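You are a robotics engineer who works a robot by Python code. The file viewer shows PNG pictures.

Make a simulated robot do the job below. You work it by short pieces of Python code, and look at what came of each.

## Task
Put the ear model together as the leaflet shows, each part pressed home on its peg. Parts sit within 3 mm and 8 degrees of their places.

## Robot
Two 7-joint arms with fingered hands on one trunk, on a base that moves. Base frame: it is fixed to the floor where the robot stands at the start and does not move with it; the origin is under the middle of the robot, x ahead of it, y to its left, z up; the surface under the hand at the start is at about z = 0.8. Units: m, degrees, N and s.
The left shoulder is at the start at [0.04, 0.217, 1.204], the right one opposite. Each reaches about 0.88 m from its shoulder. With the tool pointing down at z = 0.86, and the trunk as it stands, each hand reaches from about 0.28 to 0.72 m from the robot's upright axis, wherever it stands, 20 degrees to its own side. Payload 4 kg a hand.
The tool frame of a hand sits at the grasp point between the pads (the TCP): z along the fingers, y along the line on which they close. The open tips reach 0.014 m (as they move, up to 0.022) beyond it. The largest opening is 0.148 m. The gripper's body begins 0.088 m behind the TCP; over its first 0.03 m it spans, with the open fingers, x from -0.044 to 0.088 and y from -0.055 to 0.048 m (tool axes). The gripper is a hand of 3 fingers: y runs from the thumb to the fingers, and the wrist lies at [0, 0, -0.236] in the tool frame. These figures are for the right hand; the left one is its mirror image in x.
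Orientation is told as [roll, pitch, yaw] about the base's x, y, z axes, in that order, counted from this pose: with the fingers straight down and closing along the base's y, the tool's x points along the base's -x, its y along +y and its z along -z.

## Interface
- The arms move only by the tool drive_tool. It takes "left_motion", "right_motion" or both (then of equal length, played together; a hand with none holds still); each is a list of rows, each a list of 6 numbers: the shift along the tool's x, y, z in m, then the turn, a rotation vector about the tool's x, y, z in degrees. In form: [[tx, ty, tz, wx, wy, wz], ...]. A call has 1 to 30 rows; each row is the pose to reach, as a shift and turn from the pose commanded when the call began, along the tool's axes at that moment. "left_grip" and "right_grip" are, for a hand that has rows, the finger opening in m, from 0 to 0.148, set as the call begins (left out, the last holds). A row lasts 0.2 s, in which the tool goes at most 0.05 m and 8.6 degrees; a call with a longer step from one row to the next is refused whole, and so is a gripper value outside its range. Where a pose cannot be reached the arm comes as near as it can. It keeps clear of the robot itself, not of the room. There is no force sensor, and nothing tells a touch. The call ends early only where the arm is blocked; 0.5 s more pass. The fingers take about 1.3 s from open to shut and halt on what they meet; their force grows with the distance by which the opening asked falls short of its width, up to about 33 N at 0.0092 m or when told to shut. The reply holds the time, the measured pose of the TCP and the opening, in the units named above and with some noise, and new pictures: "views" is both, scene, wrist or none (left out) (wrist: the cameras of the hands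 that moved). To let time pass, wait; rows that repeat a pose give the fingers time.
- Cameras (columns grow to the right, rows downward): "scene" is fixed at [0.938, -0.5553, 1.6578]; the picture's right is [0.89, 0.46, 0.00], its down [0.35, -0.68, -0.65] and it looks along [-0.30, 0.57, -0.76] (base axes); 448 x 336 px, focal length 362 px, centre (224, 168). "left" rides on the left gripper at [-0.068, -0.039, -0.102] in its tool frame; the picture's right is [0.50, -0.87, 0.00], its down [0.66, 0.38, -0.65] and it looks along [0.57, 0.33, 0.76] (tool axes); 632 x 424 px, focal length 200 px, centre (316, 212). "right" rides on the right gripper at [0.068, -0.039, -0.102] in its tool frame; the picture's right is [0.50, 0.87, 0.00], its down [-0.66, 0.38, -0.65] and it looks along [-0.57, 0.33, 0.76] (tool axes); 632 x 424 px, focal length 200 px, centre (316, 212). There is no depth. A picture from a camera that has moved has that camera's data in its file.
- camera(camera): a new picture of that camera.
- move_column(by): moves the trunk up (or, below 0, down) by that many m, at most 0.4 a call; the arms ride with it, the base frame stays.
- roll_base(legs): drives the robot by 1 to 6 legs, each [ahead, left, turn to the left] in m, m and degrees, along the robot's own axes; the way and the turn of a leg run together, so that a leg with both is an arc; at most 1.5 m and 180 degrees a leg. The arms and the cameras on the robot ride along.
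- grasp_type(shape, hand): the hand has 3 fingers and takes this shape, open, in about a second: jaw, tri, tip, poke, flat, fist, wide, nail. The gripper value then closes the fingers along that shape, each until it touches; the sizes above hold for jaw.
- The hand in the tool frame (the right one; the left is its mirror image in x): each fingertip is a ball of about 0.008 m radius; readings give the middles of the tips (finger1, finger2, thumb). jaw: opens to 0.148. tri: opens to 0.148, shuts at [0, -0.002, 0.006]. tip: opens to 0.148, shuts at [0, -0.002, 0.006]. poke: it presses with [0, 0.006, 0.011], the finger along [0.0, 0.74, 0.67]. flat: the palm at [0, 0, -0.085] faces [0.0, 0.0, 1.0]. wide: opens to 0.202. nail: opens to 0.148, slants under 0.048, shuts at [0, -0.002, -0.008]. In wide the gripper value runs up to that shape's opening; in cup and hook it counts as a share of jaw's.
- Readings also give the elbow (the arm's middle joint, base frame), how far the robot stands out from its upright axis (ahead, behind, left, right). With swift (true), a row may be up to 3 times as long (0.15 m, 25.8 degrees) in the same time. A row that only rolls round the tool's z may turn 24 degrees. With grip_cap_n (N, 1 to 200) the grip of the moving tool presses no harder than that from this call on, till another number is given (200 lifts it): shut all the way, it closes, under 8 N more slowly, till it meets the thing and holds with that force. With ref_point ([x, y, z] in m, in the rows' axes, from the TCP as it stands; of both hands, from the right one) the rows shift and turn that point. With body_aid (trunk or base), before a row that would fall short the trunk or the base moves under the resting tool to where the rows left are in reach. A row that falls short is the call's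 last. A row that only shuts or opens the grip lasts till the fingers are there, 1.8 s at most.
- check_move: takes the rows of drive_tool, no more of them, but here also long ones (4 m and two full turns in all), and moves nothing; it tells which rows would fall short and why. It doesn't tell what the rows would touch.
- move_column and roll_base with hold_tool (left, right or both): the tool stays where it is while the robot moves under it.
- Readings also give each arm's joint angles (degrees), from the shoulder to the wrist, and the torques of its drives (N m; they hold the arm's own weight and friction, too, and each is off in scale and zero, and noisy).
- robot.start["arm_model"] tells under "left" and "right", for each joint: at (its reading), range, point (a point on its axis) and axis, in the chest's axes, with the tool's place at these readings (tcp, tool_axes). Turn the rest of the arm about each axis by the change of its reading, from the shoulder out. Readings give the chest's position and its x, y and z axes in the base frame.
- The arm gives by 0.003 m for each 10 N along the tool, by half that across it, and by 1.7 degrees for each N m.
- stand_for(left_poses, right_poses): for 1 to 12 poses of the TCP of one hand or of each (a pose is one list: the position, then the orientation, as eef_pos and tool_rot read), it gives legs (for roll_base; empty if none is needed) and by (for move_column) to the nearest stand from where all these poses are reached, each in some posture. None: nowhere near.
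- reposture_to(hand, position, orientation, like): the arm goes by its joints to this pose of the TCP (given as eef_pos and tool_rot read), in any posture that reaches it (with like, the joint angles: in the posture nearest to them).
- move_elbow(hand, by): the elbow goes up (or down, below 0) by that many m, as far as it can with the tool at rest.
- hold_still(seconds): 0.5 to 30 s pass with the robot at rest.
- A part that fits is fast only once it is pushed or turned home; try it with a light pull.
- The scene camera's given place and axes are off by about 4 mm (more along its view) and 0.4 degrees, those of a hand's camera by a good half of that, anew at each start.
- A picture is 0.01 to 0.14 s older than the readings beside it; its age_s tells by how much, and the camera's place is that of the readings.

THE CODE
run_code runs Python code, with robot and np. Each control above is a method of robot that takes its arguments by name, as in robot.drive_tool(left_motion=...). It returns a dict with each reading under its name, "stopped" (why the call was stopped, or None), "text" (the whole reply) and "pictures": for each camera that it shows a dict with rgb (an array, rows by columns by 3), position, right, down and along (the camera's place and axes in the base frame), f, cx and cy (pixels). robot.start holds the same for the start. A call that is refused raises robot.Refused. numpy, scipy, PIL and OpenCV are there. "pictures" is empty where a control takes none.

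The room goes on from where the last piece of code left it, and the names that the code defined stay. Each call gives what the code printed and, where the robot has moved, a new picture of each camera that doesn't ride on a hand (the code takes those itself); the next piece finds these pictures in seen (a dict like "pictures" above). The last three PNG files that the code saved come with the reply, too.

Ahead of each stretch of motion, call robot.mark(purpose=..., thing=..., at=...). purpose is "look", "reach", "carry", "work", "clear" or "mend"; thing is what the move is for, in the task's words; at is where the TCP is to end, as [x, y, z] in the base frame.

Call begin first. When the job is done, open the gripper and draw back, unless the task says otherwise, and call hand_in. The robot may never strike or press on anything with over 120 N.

Request:
begin()

```text
The code runs in /workdir/runs/start0.
t: 0.0
left_eef_pos: [0.4001, 0.2153, 1.0684]
left_tool_rot: [0.0, 0.1, -0.1]
left_gripper_width: 0.1478
left_shape: jaw
left_fingertips: [[-0.0716, 0.0415, 0.0054], [0.0711, 0.0416, 0.0062], [0.0001, -0.0823, 0.0067]]
left_joint angles: [93.3, 47.6, -72.9, 122.9, -126.3, 132.8, -61.6]
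left_joint torques: [15.54, -2.01, 5.8, -3.21, -0.03, -0.19, -0.11]
left_elbow: [0.3083, 0.466, 1.2266]
right_eef_pos: [0.3581, -0.1362, 1.1354]
right_tool_rot: [0.1, 0.1, -0.1]
right_gripper_width: 0.1481
right_shape: jaw
right_fingertips: [[0.0709, 0.0409, 0.0056], [-0.0715, 0.0408, 0.0058], [0.0001, -0.0826, 0.0058]]
right_joint angles: [104.2, 35.1, -71.6, 123.7, -113.4, 132.2, 135.5]
right_joint torques: [14.1, -0.84, 5.23, -1.59, 0.06, 0.03, 0.18]
right_elbow: [0.344, -0.4041, 1.293]
trunk travel left (down, up): [-0.375, 0.131]
robot x, y, heading: [-0.0006, 0.001, -0.2]
stands out: [0.494, 0.276, 0.539, 0.474]
chest position: [0.0045, -0.0004, 1.2035]
chest axes: [[1.0, 0.0, -0.0042], [0.0, 1.0, -0.0004], [0.0042, 0.0004, 1.0]]
at 0 s; pictures: scene
```

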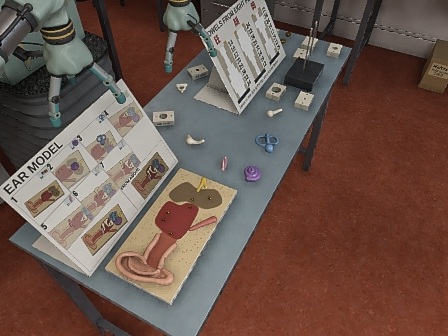

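```python
from PIL import Image
import cv2, os, json
print(robot.start.keys())
print(robot.start['arm_model'])
def save(p,name,scale=1,crop=None):
    im=Image.fromarray(p['rgb'] if isinstance(p,dict) else p)
    if crop: im=im.crop(crop)
    if scale!=1: im=im.resize((int(im.width*scale),int(im.height*scale)),Image.LANCZOS)
    im.save(name)
P={}
for c in ['scene','left','right']:
    r=robot.camera(camera=c)
    P[c]=r['pictures'][c]
    print({k:v for k,v in P[c].items() if k!='rgb'})
save(P['scene'],'s.png',3)
save(P['left'],'l.png',2)
save(P['right'],'r.png',2)
```

```text
dict_keys(['stopped', 'text', 't', 'left_eef_pos', 'left_tool_rot', 'left_gripper_width', 'left_shape', 'left_fingertips', 'left_joint angles', 'left_joint torques', 'left_elbow', 'right_eef_pos', 'right_tool_rot', 'right_gripper_width', 'right_shape', 'right_fingertips', 'right_joint angles', 'right_joint torques', 'right_elbow', 'trunk travel left (down, up)', 'robot x, y, heading', 'stands out', 'chest position', 'chest axes', 'pictures', 'arm_model'])
{'left': {'at': [93.27, 47.59, -72.91, 122.86, -126.25, 132.75, -61.58], 'range': [[-66.0, 170.0], [-23.0, 147.0], [-147.0, 147.0], [2.0, 144.0], [-164.0, 164.0], [-164.0, 164.0], [-172.0, 172.0]], 'point': [[0.0349, 0.146, 0.001], [0.0349, 0.2161, 0.0011], [0.1087, 0.297, 0.0056], [0.3014, 0.4664, 0.0263], [0.3484, 0.3908, 0.056], [0.3883, 0.2128, 0.1051], [0.3887, 0.2128, 0.0501]], 'axis': [[0.0, -1.0, -0.0004], [-0.0612, -0.0004, 0.9981], [-0.6732, -0.7383, -0.0416], [0.2751, -0.1979, -0.9408], [-0.2114, 0.9422, -0.26], [0.4083, 0.7614, 0.5035], [-0.0074, -0.0004, 1.0]], 'slides': [False, False, False, False, False, False, False], 'tcp': [0.3901, 0.2129, -0.1306], 'tool_axes': [[-1.0, -0.0001, -0.0074], [-0.0001, 1.0, 0.0004], [0.0074, 0.0004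, -1.0]]}, 'right': {'at': [104.2, 35.09, -71.58, 123.7, -113.44, 132.2, 135.47], 'range': [[-66.0, 170.0], [-23.0, 147.0], [-147.0, 147.0], [2.0, 144.0], [-164.0, 164.0], [-164.0, 164.0], [-172.0, 172.0]], 'point': [[0.0349, -0.1468, 0.0009], [0.0349, -0.217, 0.0009], [0.1217, -0.28, 0.0232], [0.3378, -0.4037, 0.0886], [0.3593, -0.3193, 0.1238], [0.3469, -0.1371, 0.1719], [0.3472, -0.137, 0.1169]], 'axis': [[0.0, -1.0, -0.0004], [0.2494, 0.0004, -0.9684], [0.7924, -0.575, 0.2038], [-0.4126, -0.2589, 0.8734], [-0.0658, 0.9647, 0.2549], [-0.6126, 0.6096, -0.5031], [0.0066, 0.0018, -1.0]], 'slides': [False, False, False, False, False, False, False], 'tcp': [0.3484, -0.1367, -0.0638], 'tool_axes': [[-1.0, 0.0023, -0.0066], [0.0022, 1.0, 0.0019], [0.0066, 0.0018, -1.0]]}}
{'position': array([ 0.938 , -0.5553,  1.6578]), 'right': array([0.8865, 0.4627, 0.    ]), 'down': array([ 0.3524, -0.6752, -0.648 ]), 'along': array([-0.2998,  0.5744, -0.7617]), 'f': 361.7, 'cx': 224.0, 'cy': 168.0, 'age_s': 0.063}
{'position': array([0.4671, 0.1745, 1.1706]), 'right': array([-0.4998, -0.8662,  0.0016]), 'down': array([-0.6554,  0.3795,  0.6531]), 'along': array([-0.5662,  0.3253, -0.7574]), 'f': 200.1, 'cx': 316.0, 'cy': 212.0, 'age_s': 0.049}
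{'position': array([ 0.2902, -0.1735,  1.2388]), 'right': array([-0.4968,  0.8678,  0.0018]), 'down': array([0.6573, 0.375 , 0.6536]), 'along': array([ 0.5667,  0.3259, -0.7567]), 'f': 200.1, 'cx': 316.0, 'cy': 212.0, 'age_s': 0.028}
at 0 s; pictures: s.png, l.png, r.png
```

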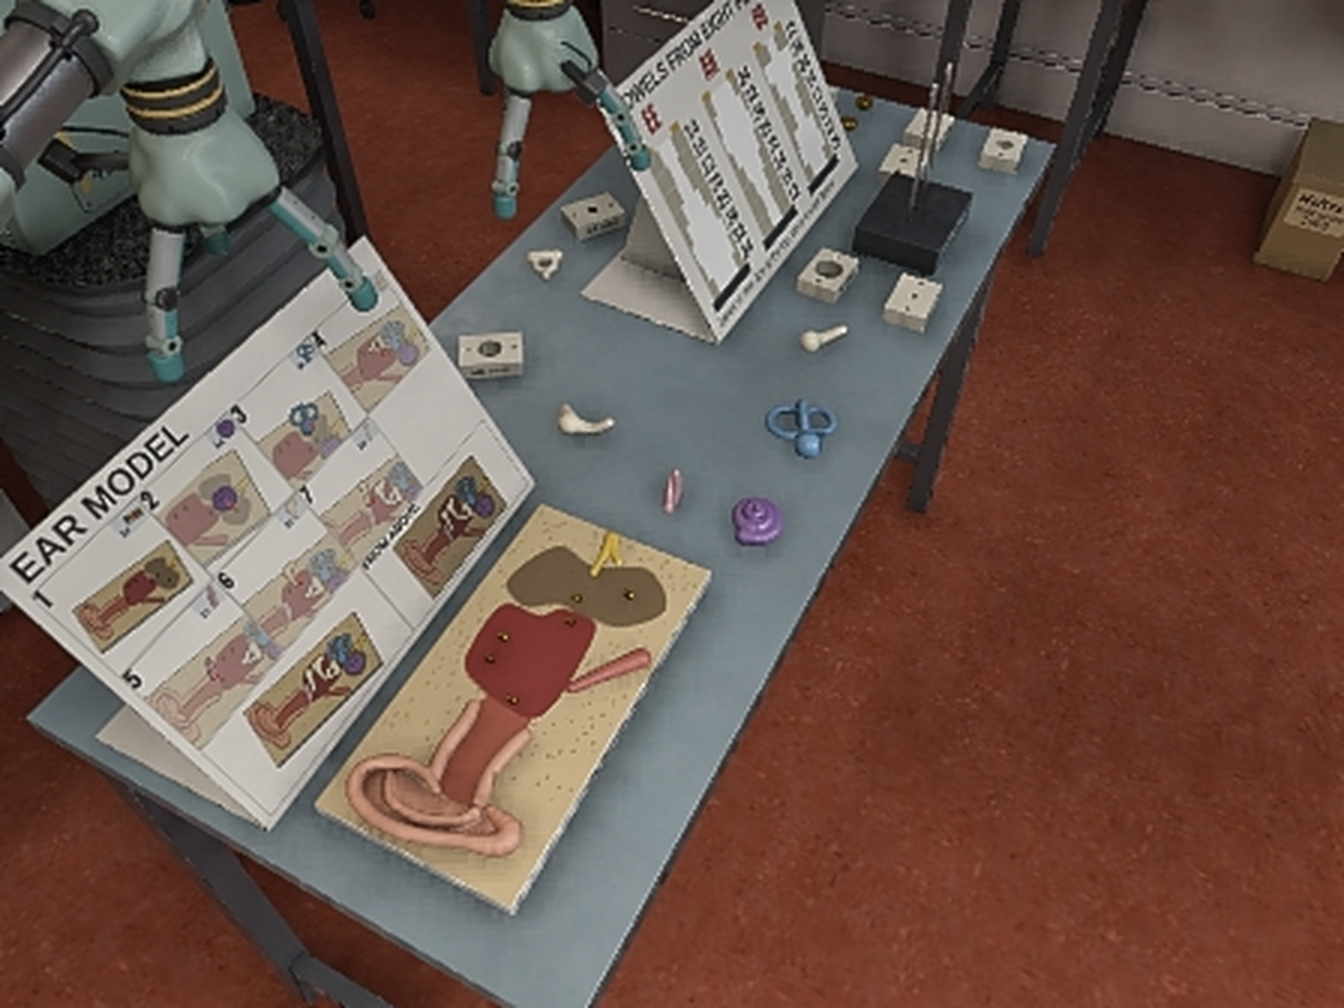

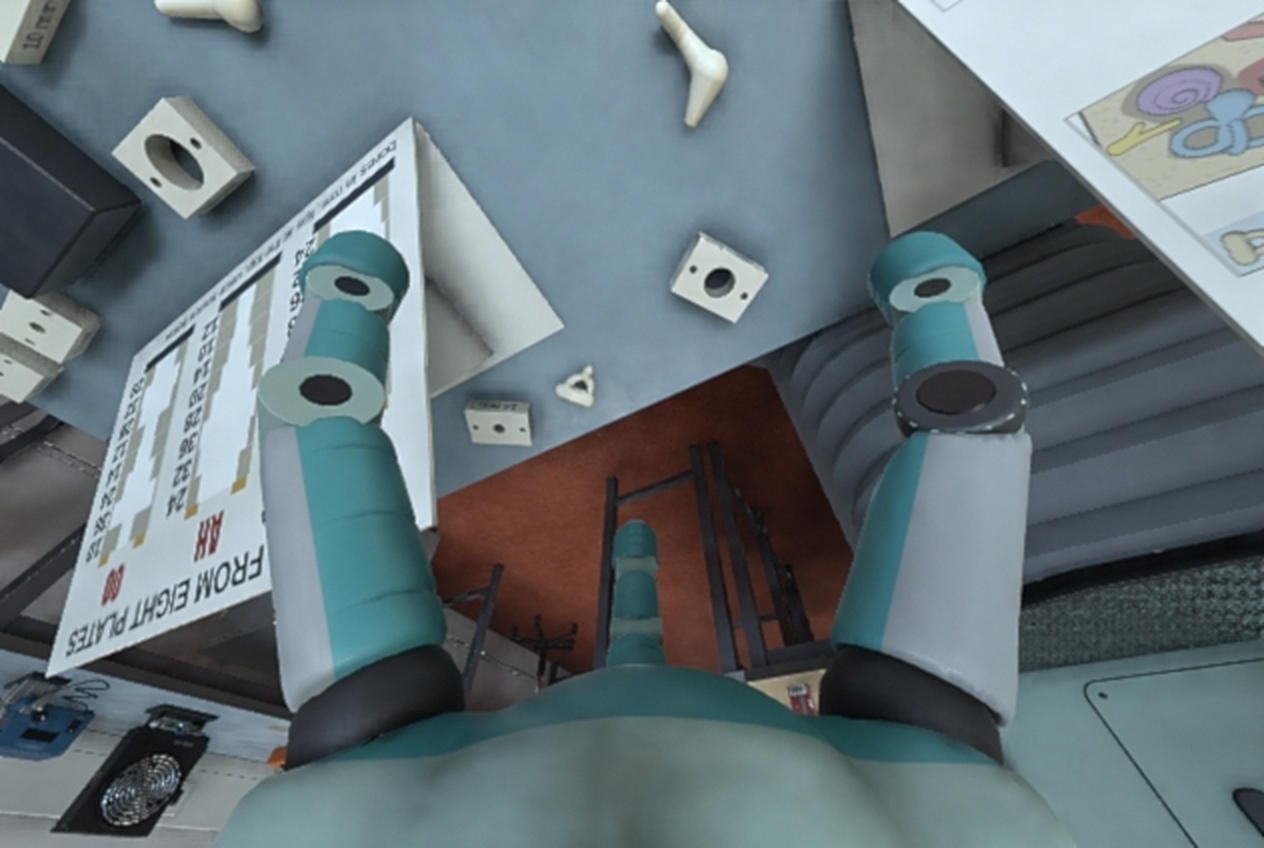

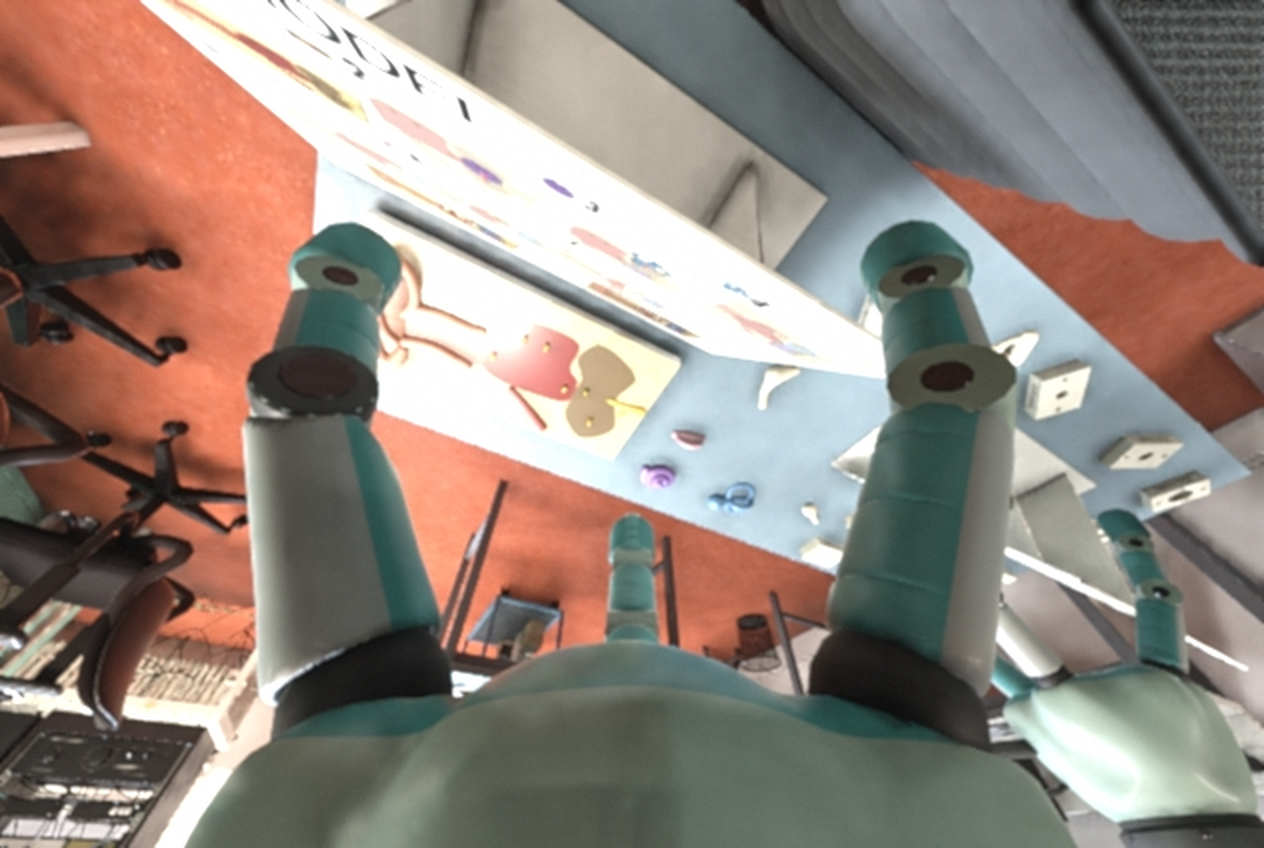

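```python
def avg(c,n=12):
    ims=[];pos=[];R=[]
    for i in range(n):
        p=robot.camera(camera=c)['pictures'][c]
        ims.append(p['rgb'].astype(np.float32)); pos.append(p['position']); R.append([p['right'],p['down'],p['along']])
    q=dict(p); q['f32']=np.mean(ims,0); q['rgb']=np.clip(q['f32']+.5,0,255).astype(np.uint8)
    q['position']=np.mean(pos,0); R=np.mean(R,0)
    U,_,Vt=np.linalg.svd(R);R=U@Vt
    q['right'],q['down'],q['along']=R
    return q
S0=avg('scene',24);L0=avg('left',8);R0=avg('right',8)
def ray(p,u,v):
    d=p['right']*(u-p['cx'])/p['f']+p['down']*(v-p['cy'])/p['f']+p['along']
    return d/np.linalg.norm(d)
def hit(p,u,v,z):
    d=ray(p,u,v); return p['position']+d*(z-p['position'][2])/d[2]
def proj(p,X):
    X=np.asarray(X,float)-p['position']
    w=X@p['along']
    return np.stack([p['cx']+p['f']*(X@p['right'])/w,p['cy']+p['f']*(X@p['down'])/w],-1)
def tri(obs):
    A=np.zeros((3,3));b=np.zeros(3)
    for p,u,v in obs:
        d=ray(p,u,v);M=np.eye(3)-np.outer(d,d);A+=M;b+=M@p['position']
    X=np.linalg.solve(A,b)
    return X,[np.round(proj(p,X)-[u,v],2) for p,u,v in obs]
save(S0,'a.png',6,(0,70,190,285))
save(S0,'b.png',7,(95,100,295,310))
src=np.float32([[-1,186],[121,79],[178.5,161],[90,276]])
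dst=np.float32([[0,0],[1400,0],[1400,1000],[0,1000]])
H=cv2.getPerspectiveTransform(src,dst)
save(cv2.warpPerspective(S0['rgb'],H,(1400,1000),flags=cv2.INTER_CUBIC),'c.png')
```

```text
at 0 s; pictures: a.png, b.png, c.png
```

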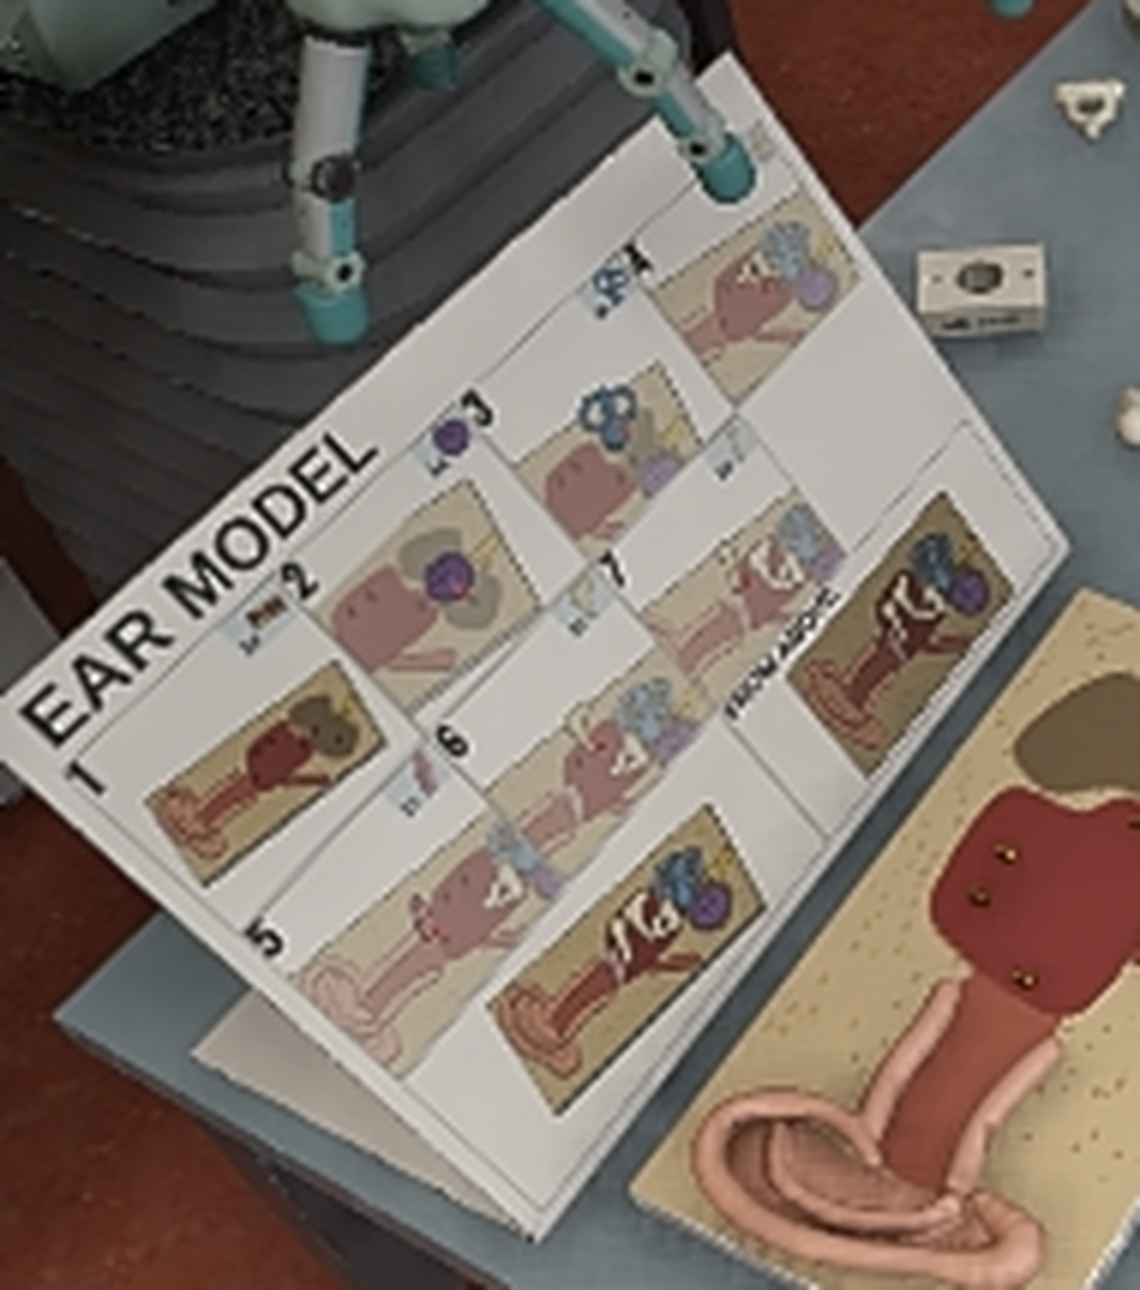

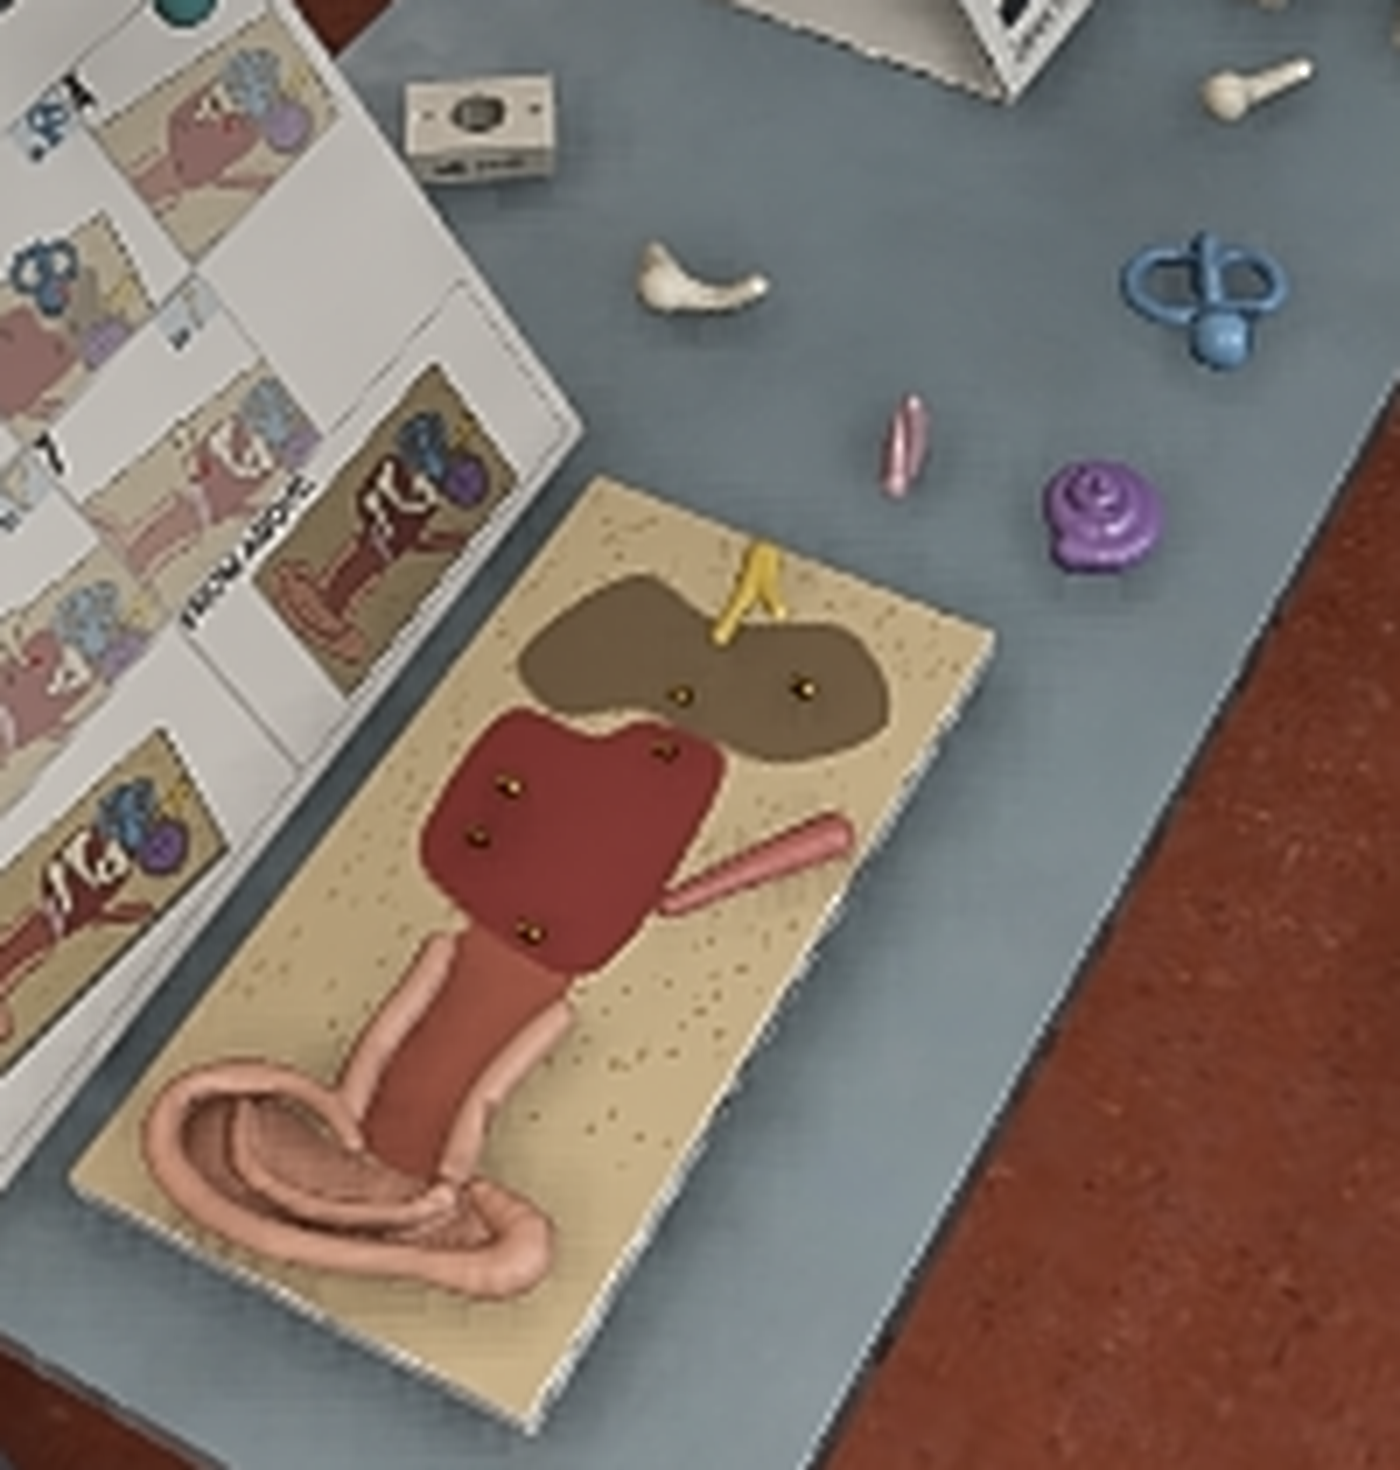

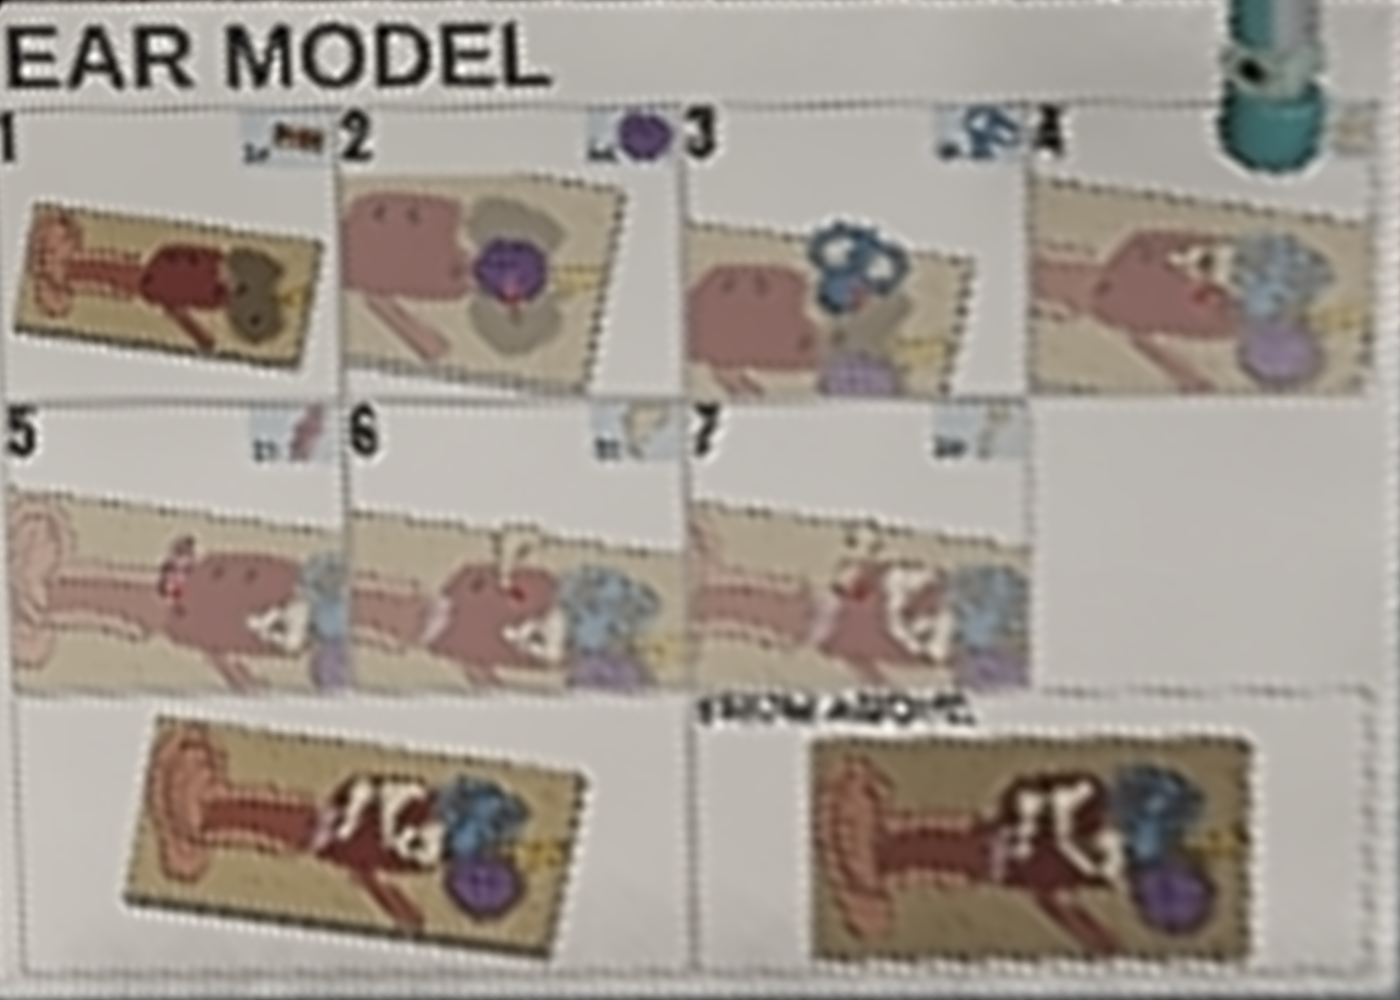

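```python
def ortho(p,x0,x1,y0,y1,z,res=0.0005,grid=0.05,key='rgb'):
    # view from above, as the leaflet: +y to the right, +x downward
    ys=np.arange(y0,y1,res);xs=np.arange(x0,x1,res)
    X,Y=np.meshgrid(xs,ys,indexing='ij')
    uv=proj(p,np.stack([X,Y,np.full_like(X,z)],-1)).astype(np.float32)
    im=cv2.remap(p[key],uv[...,0]-0.5,uv[...,1]-0.5,cv2.INTER_CUBIC)
    im=np.ascontiguousarray(np.clip(im,0,255).astype(np.uint8))
    if grid:
        for g in np.arange(np.ceil(x0/grid)*grid,x1,grid):
            r=int(round((g-x0)/res)); cv2.line(im,(0,r),(12,r),(255,255,0),1); cv2.putText(im,'%.3f'%g,(14,r+4),0,0.4,(255,255,0),1)
            for h in np.arange(np.ceil(y0/grid)*grid,y1,grid):
                c=int(round((h-y0)/res)); cv2.drawMarker(im,(c,r),(255,255,0),0,5,1)
        for h in np.arange(np.ceil(y0/grid)*grid,y1,grid):
            c=int(round((h-y0)/res)); cv2.putText(im,'%.3f'%h,(c-20,12),0,0.4,(255,255,0),1)
    return im
print('leaflet2 corner',tri([(S0,719/3,343/3),(L0,412/2,119/2)]))
print('leaflet2 foot',tri([(S0,582/3,293/3),(L0,564/2,328/2)]))
print('board corner',tri([(S0,95+600/7,100+478/7),(R0,680/2,359/2)]))
print('board corner2',tri([(S0,95+995/7,100+632/7),(R0,617/2,457/2)]))
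print('incus',tri([(S0,95+665/7,100+288/7),(L0,708/2,68/2),(R0,772/2,377/2)]))
print('stapes',tri([(S0,544/3,263/3),(L0,577/2,388/2)]))
print('cochlea',tri([(S0,95+1100/7,100+505/7),(R0,659/2,476/2)]))
print('leaf top',tri([(S0,121,79),(R0,900/2,372/2)]))
for n,uv in dict(bl=(90,276),br=(178.5,161),t1=(9.5,239.5),t2=(351,48)).items(): print(n,hit(S0,*uv,0.8))
save(ortho(S0,0.2,0.85,-0.55,0.75,0.8,0.001,0.1),'a.png')
save(ortho(L0,0.2,0.85,-0.55,0.75,0.8,0.001,0.1),'b.png')
save(ortho(R0,0.2,0.85,-0.55,0.75,0.8,0.001,0.1),'c.png')
```

```text
leaflet2 corner (array([0.53243951, 0.32925307, 0.80390635]), [array([-1.61,  0.85]), array([-5.01, -1.2 ])])
leaflet2 foot (array([0.34785593, 0.32448478, 0.81763728]), [array([-1.76, -0.14]), array([-2.97, -1.77])])
board corner (array([0.48921648, 0.01307969, 0.8142603 ]), [array([-0.92,  1.23]), array([1.19, 1.47])])
board corner2 (array([0.67861629, 0.02388351, 0.81221053]), [array([-0.09,  0.15]), array([0.11, 0.13])])
incus (array([0.45072111, 0.12844551, 0.81346544]), [array([-1.38,  0.44]), array([-2.11, -3.35]), array([1.06, 0.29])])
stapes (array([0.28292448, 0.34977166, 0.82294525]), [array([-0.65, -0.19]), array([-0.93, -0.76])])
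cochlea (array([0.68783467, 0.10684289, 0.8087581 ]), [array([-0.38,  0.74]), array([0.52, 0.61])])
leaf top (array([0.32219362, 0.02168369, 1.06731853]), [array([-1.47,  5.11]), array([10.93,  9.09])])
bl [ 0.46828595 -0.37442882  0.8       ]
br [0.45918244 0.05077658 0.8       ]
t1 [ 0.20926292 -0.39472503  0.8       ]
t2 [0.77251492 0.9524377  0.8       ]
at 0 s; pictures: a.png, b.png, c.png
```

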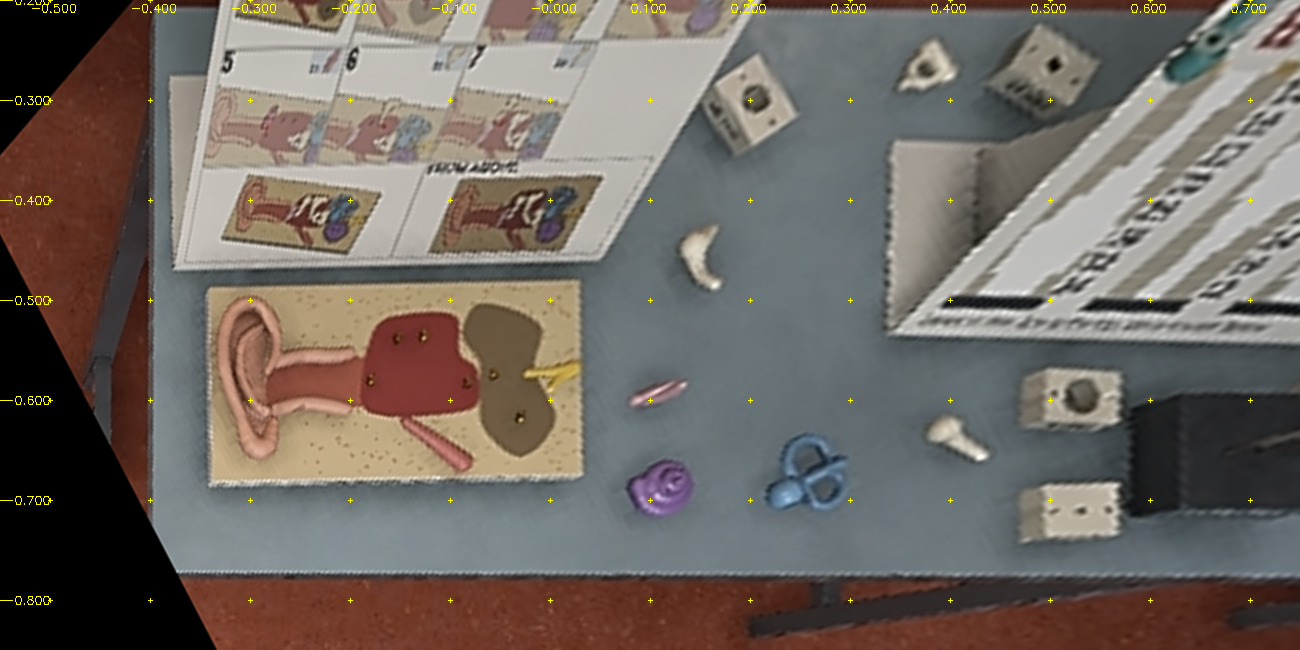

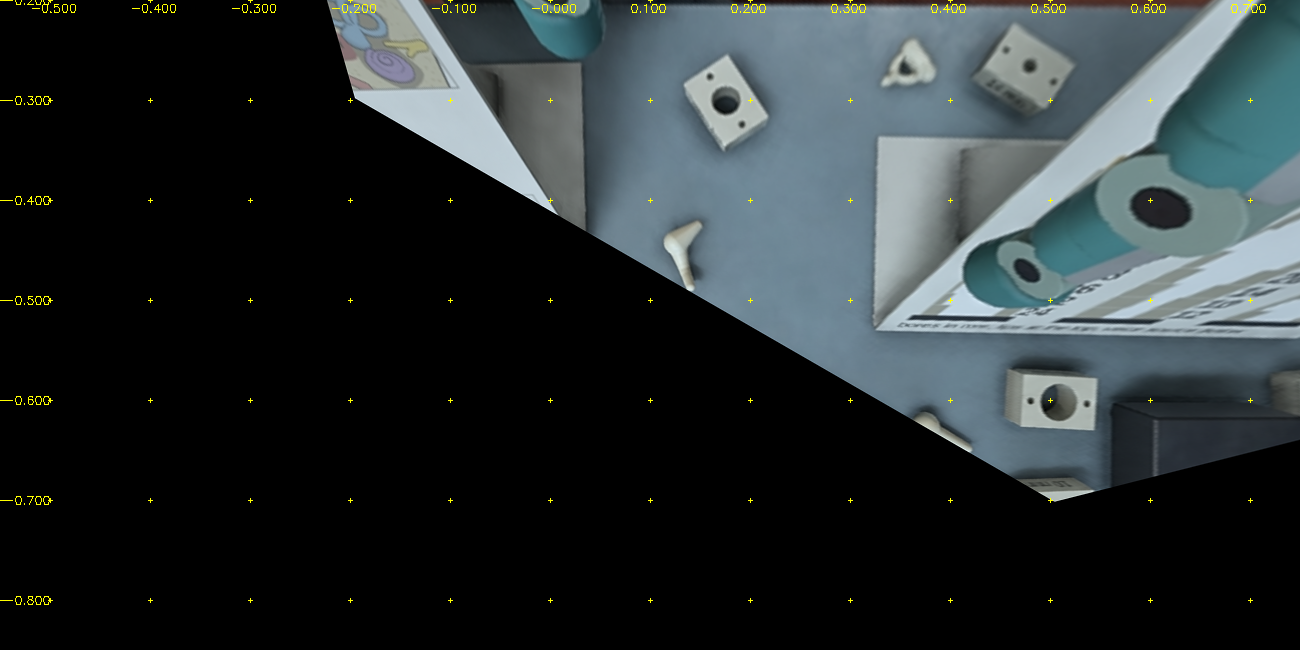

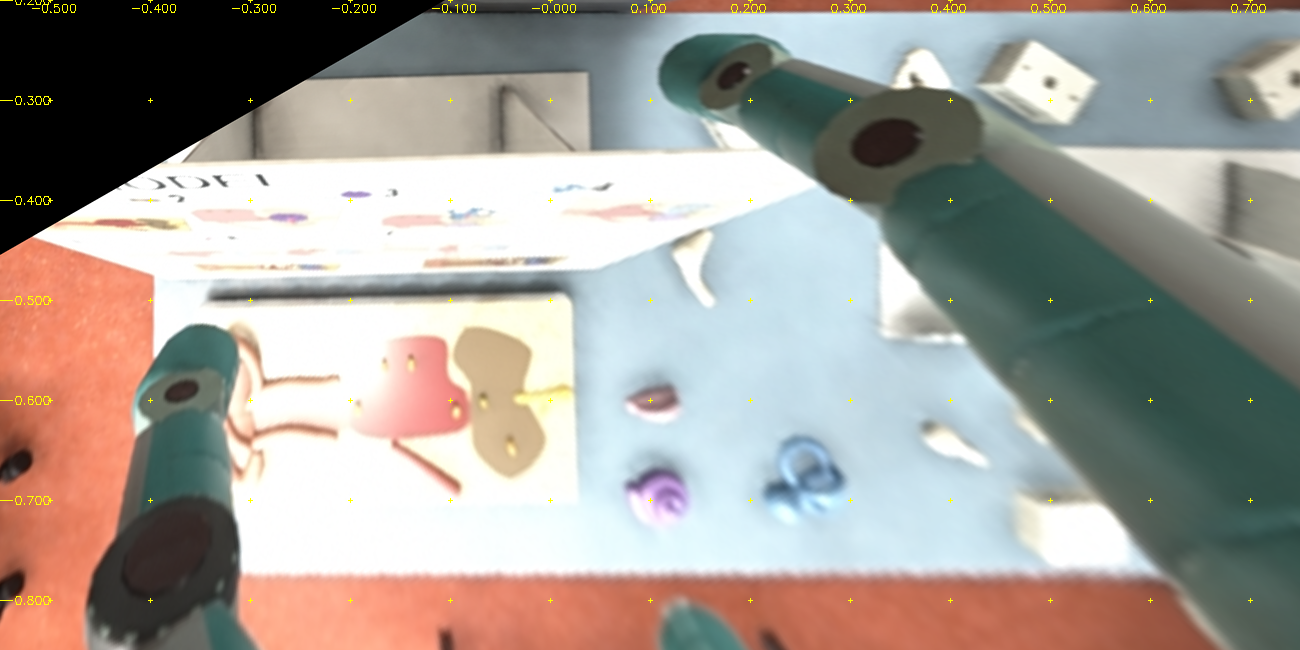

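```python
import time
from scipy.spatial.transform import Rotation as Rot
from scipy.optimize import least_squares
RB=np.diag([-1.,1.,-1.])
def Rrpy(rpy): return Rot.from_euler('xyz',rpy,degrees=True).as_matrix()@RB
def rpyR(R): return Rot.from_matrix(R@RB.T).as_euler('xyz',degrees=True)
for nm,ps in dict(coch=[[0.69,0.11,0.815,0,0,0]],can=[[0.68,0.24,0.815,0,0,0]],mal=[[0.635,0.39,0.81,0,0,0]],st=[[0.27,0.36,0.81,0,0,0]],peg=[[0.62,-0.04,0.83,0,0,0],[0.585,-0.19,0.83,0,0,0]],
   allp=[[0.69,0.11,0.815,0,0,0],[0.68,0.24,0.815,0,0,0],[0.62,-0.04,0.83,0,0,0],[0.585,-0.19,0.83,0,0,0]]).items():
    try:
        r=robot.stand_for(left_poses=ps); print(nm,r['text'])
    except Exception as e: print(nm,e)
r=robot.check_move(left_motion=[[-0.29,-0.1,0.25,0,0,0]]);print(r)
ims=[]
for z in (0.8,0.87,0.94):
    ims.append(np.hstack([ortho(p,-0.1,0.3,-0.3,0.3,z,0.0013,0.1) for p in (S0,L0,R0)]))
save(np.vstack(ims),'a.png')
```

```text
coch legs: [[0.0, 0.0, -60.0]]
by: -0.3
can legs: [[0.0, 0.0, -60.0]]
by: -0.3
mal legs: [[0.0, 0.15, 0.0], [0.0, 0.0, -30.0]]
by: -0.3
st legs: []
by: 0.0
peg legs: [[0.0, -0.15, 0.0], [0.0, 0.0, -30.0]]
by: -0.3
allp legs: [[0.0, 0.0, -60.0]]
by: -0.3
{'stopped': None, 'text': 'left hand would fall short: row 1 (row 1: the arm is stretched; short by 0.031 m and 0.0 degrees; no clear posture reaches the last pose from here; it does with the base 0.1 m ahead and 0.0 to the left; it does with the tool turned by [0.0, -30.0, 0.0] degrees about the base axes; with body_aid the robot looks for a place from which the rows are in reach)\nleft fingertips at the last pose, as now bent (base frame): [[0.759, 0.154, 0.814], [0.617, 0.154, 0.814], [0.688, 0.031, 0.814]]', 'left hand would fall short': 'row 1 (row 1: the arm is stretched; short by 0.031 m and 0.0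 degrees; no clear posture reaches the last pose from here; it does with the base 0.1 m ahead and 0.0 to the left; it does with the tool turned by [0.0, -30.0, 0.0] degrees about the base axes; with body_aid the robot looks for a place from which the rows are in reach)', 'left fingertips at the last pose, as now bent (base frame)': [[0.759, 0.154, 0.814], [0.617, 0.154, 0.814], [0.688, 0.031, 0.814]], 'pictures': {}}
at 0 s; pictures: scene, a.png
```

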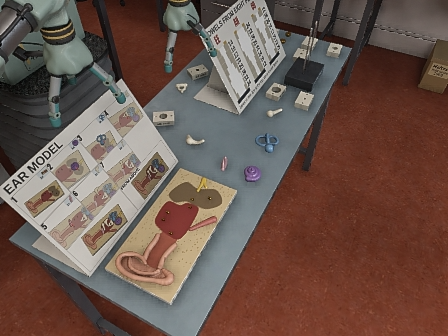

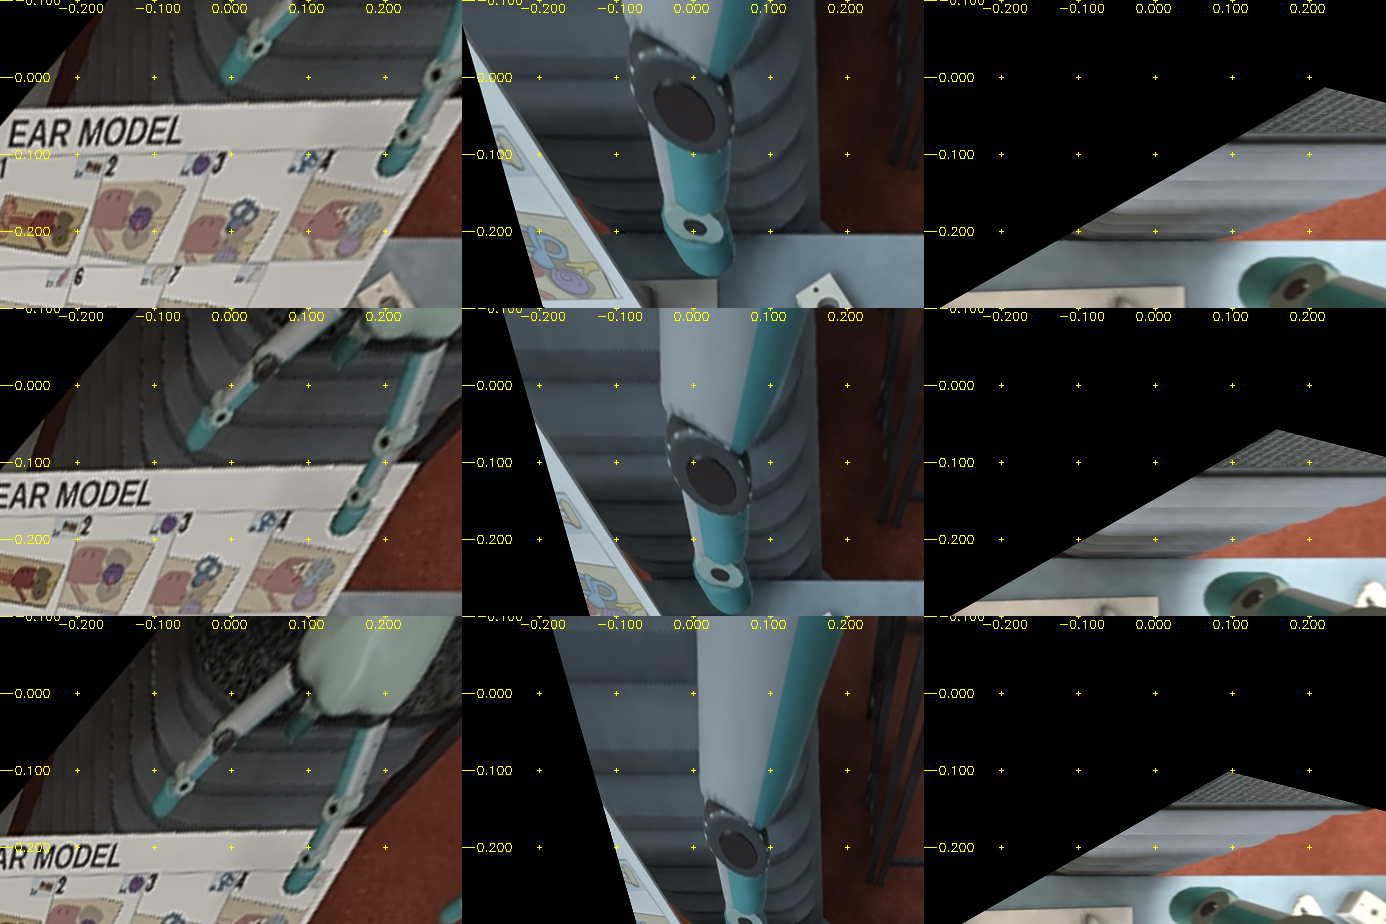

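```python
save(S0,'a.png',8,(0,0,150,130))
save(L0,'b.png',4,(360,60,632,400))
save(R0,'c.png',4,(340,0,632,220))
```

```text
at 0 s; pictures: a.png, b.png, c.png
```

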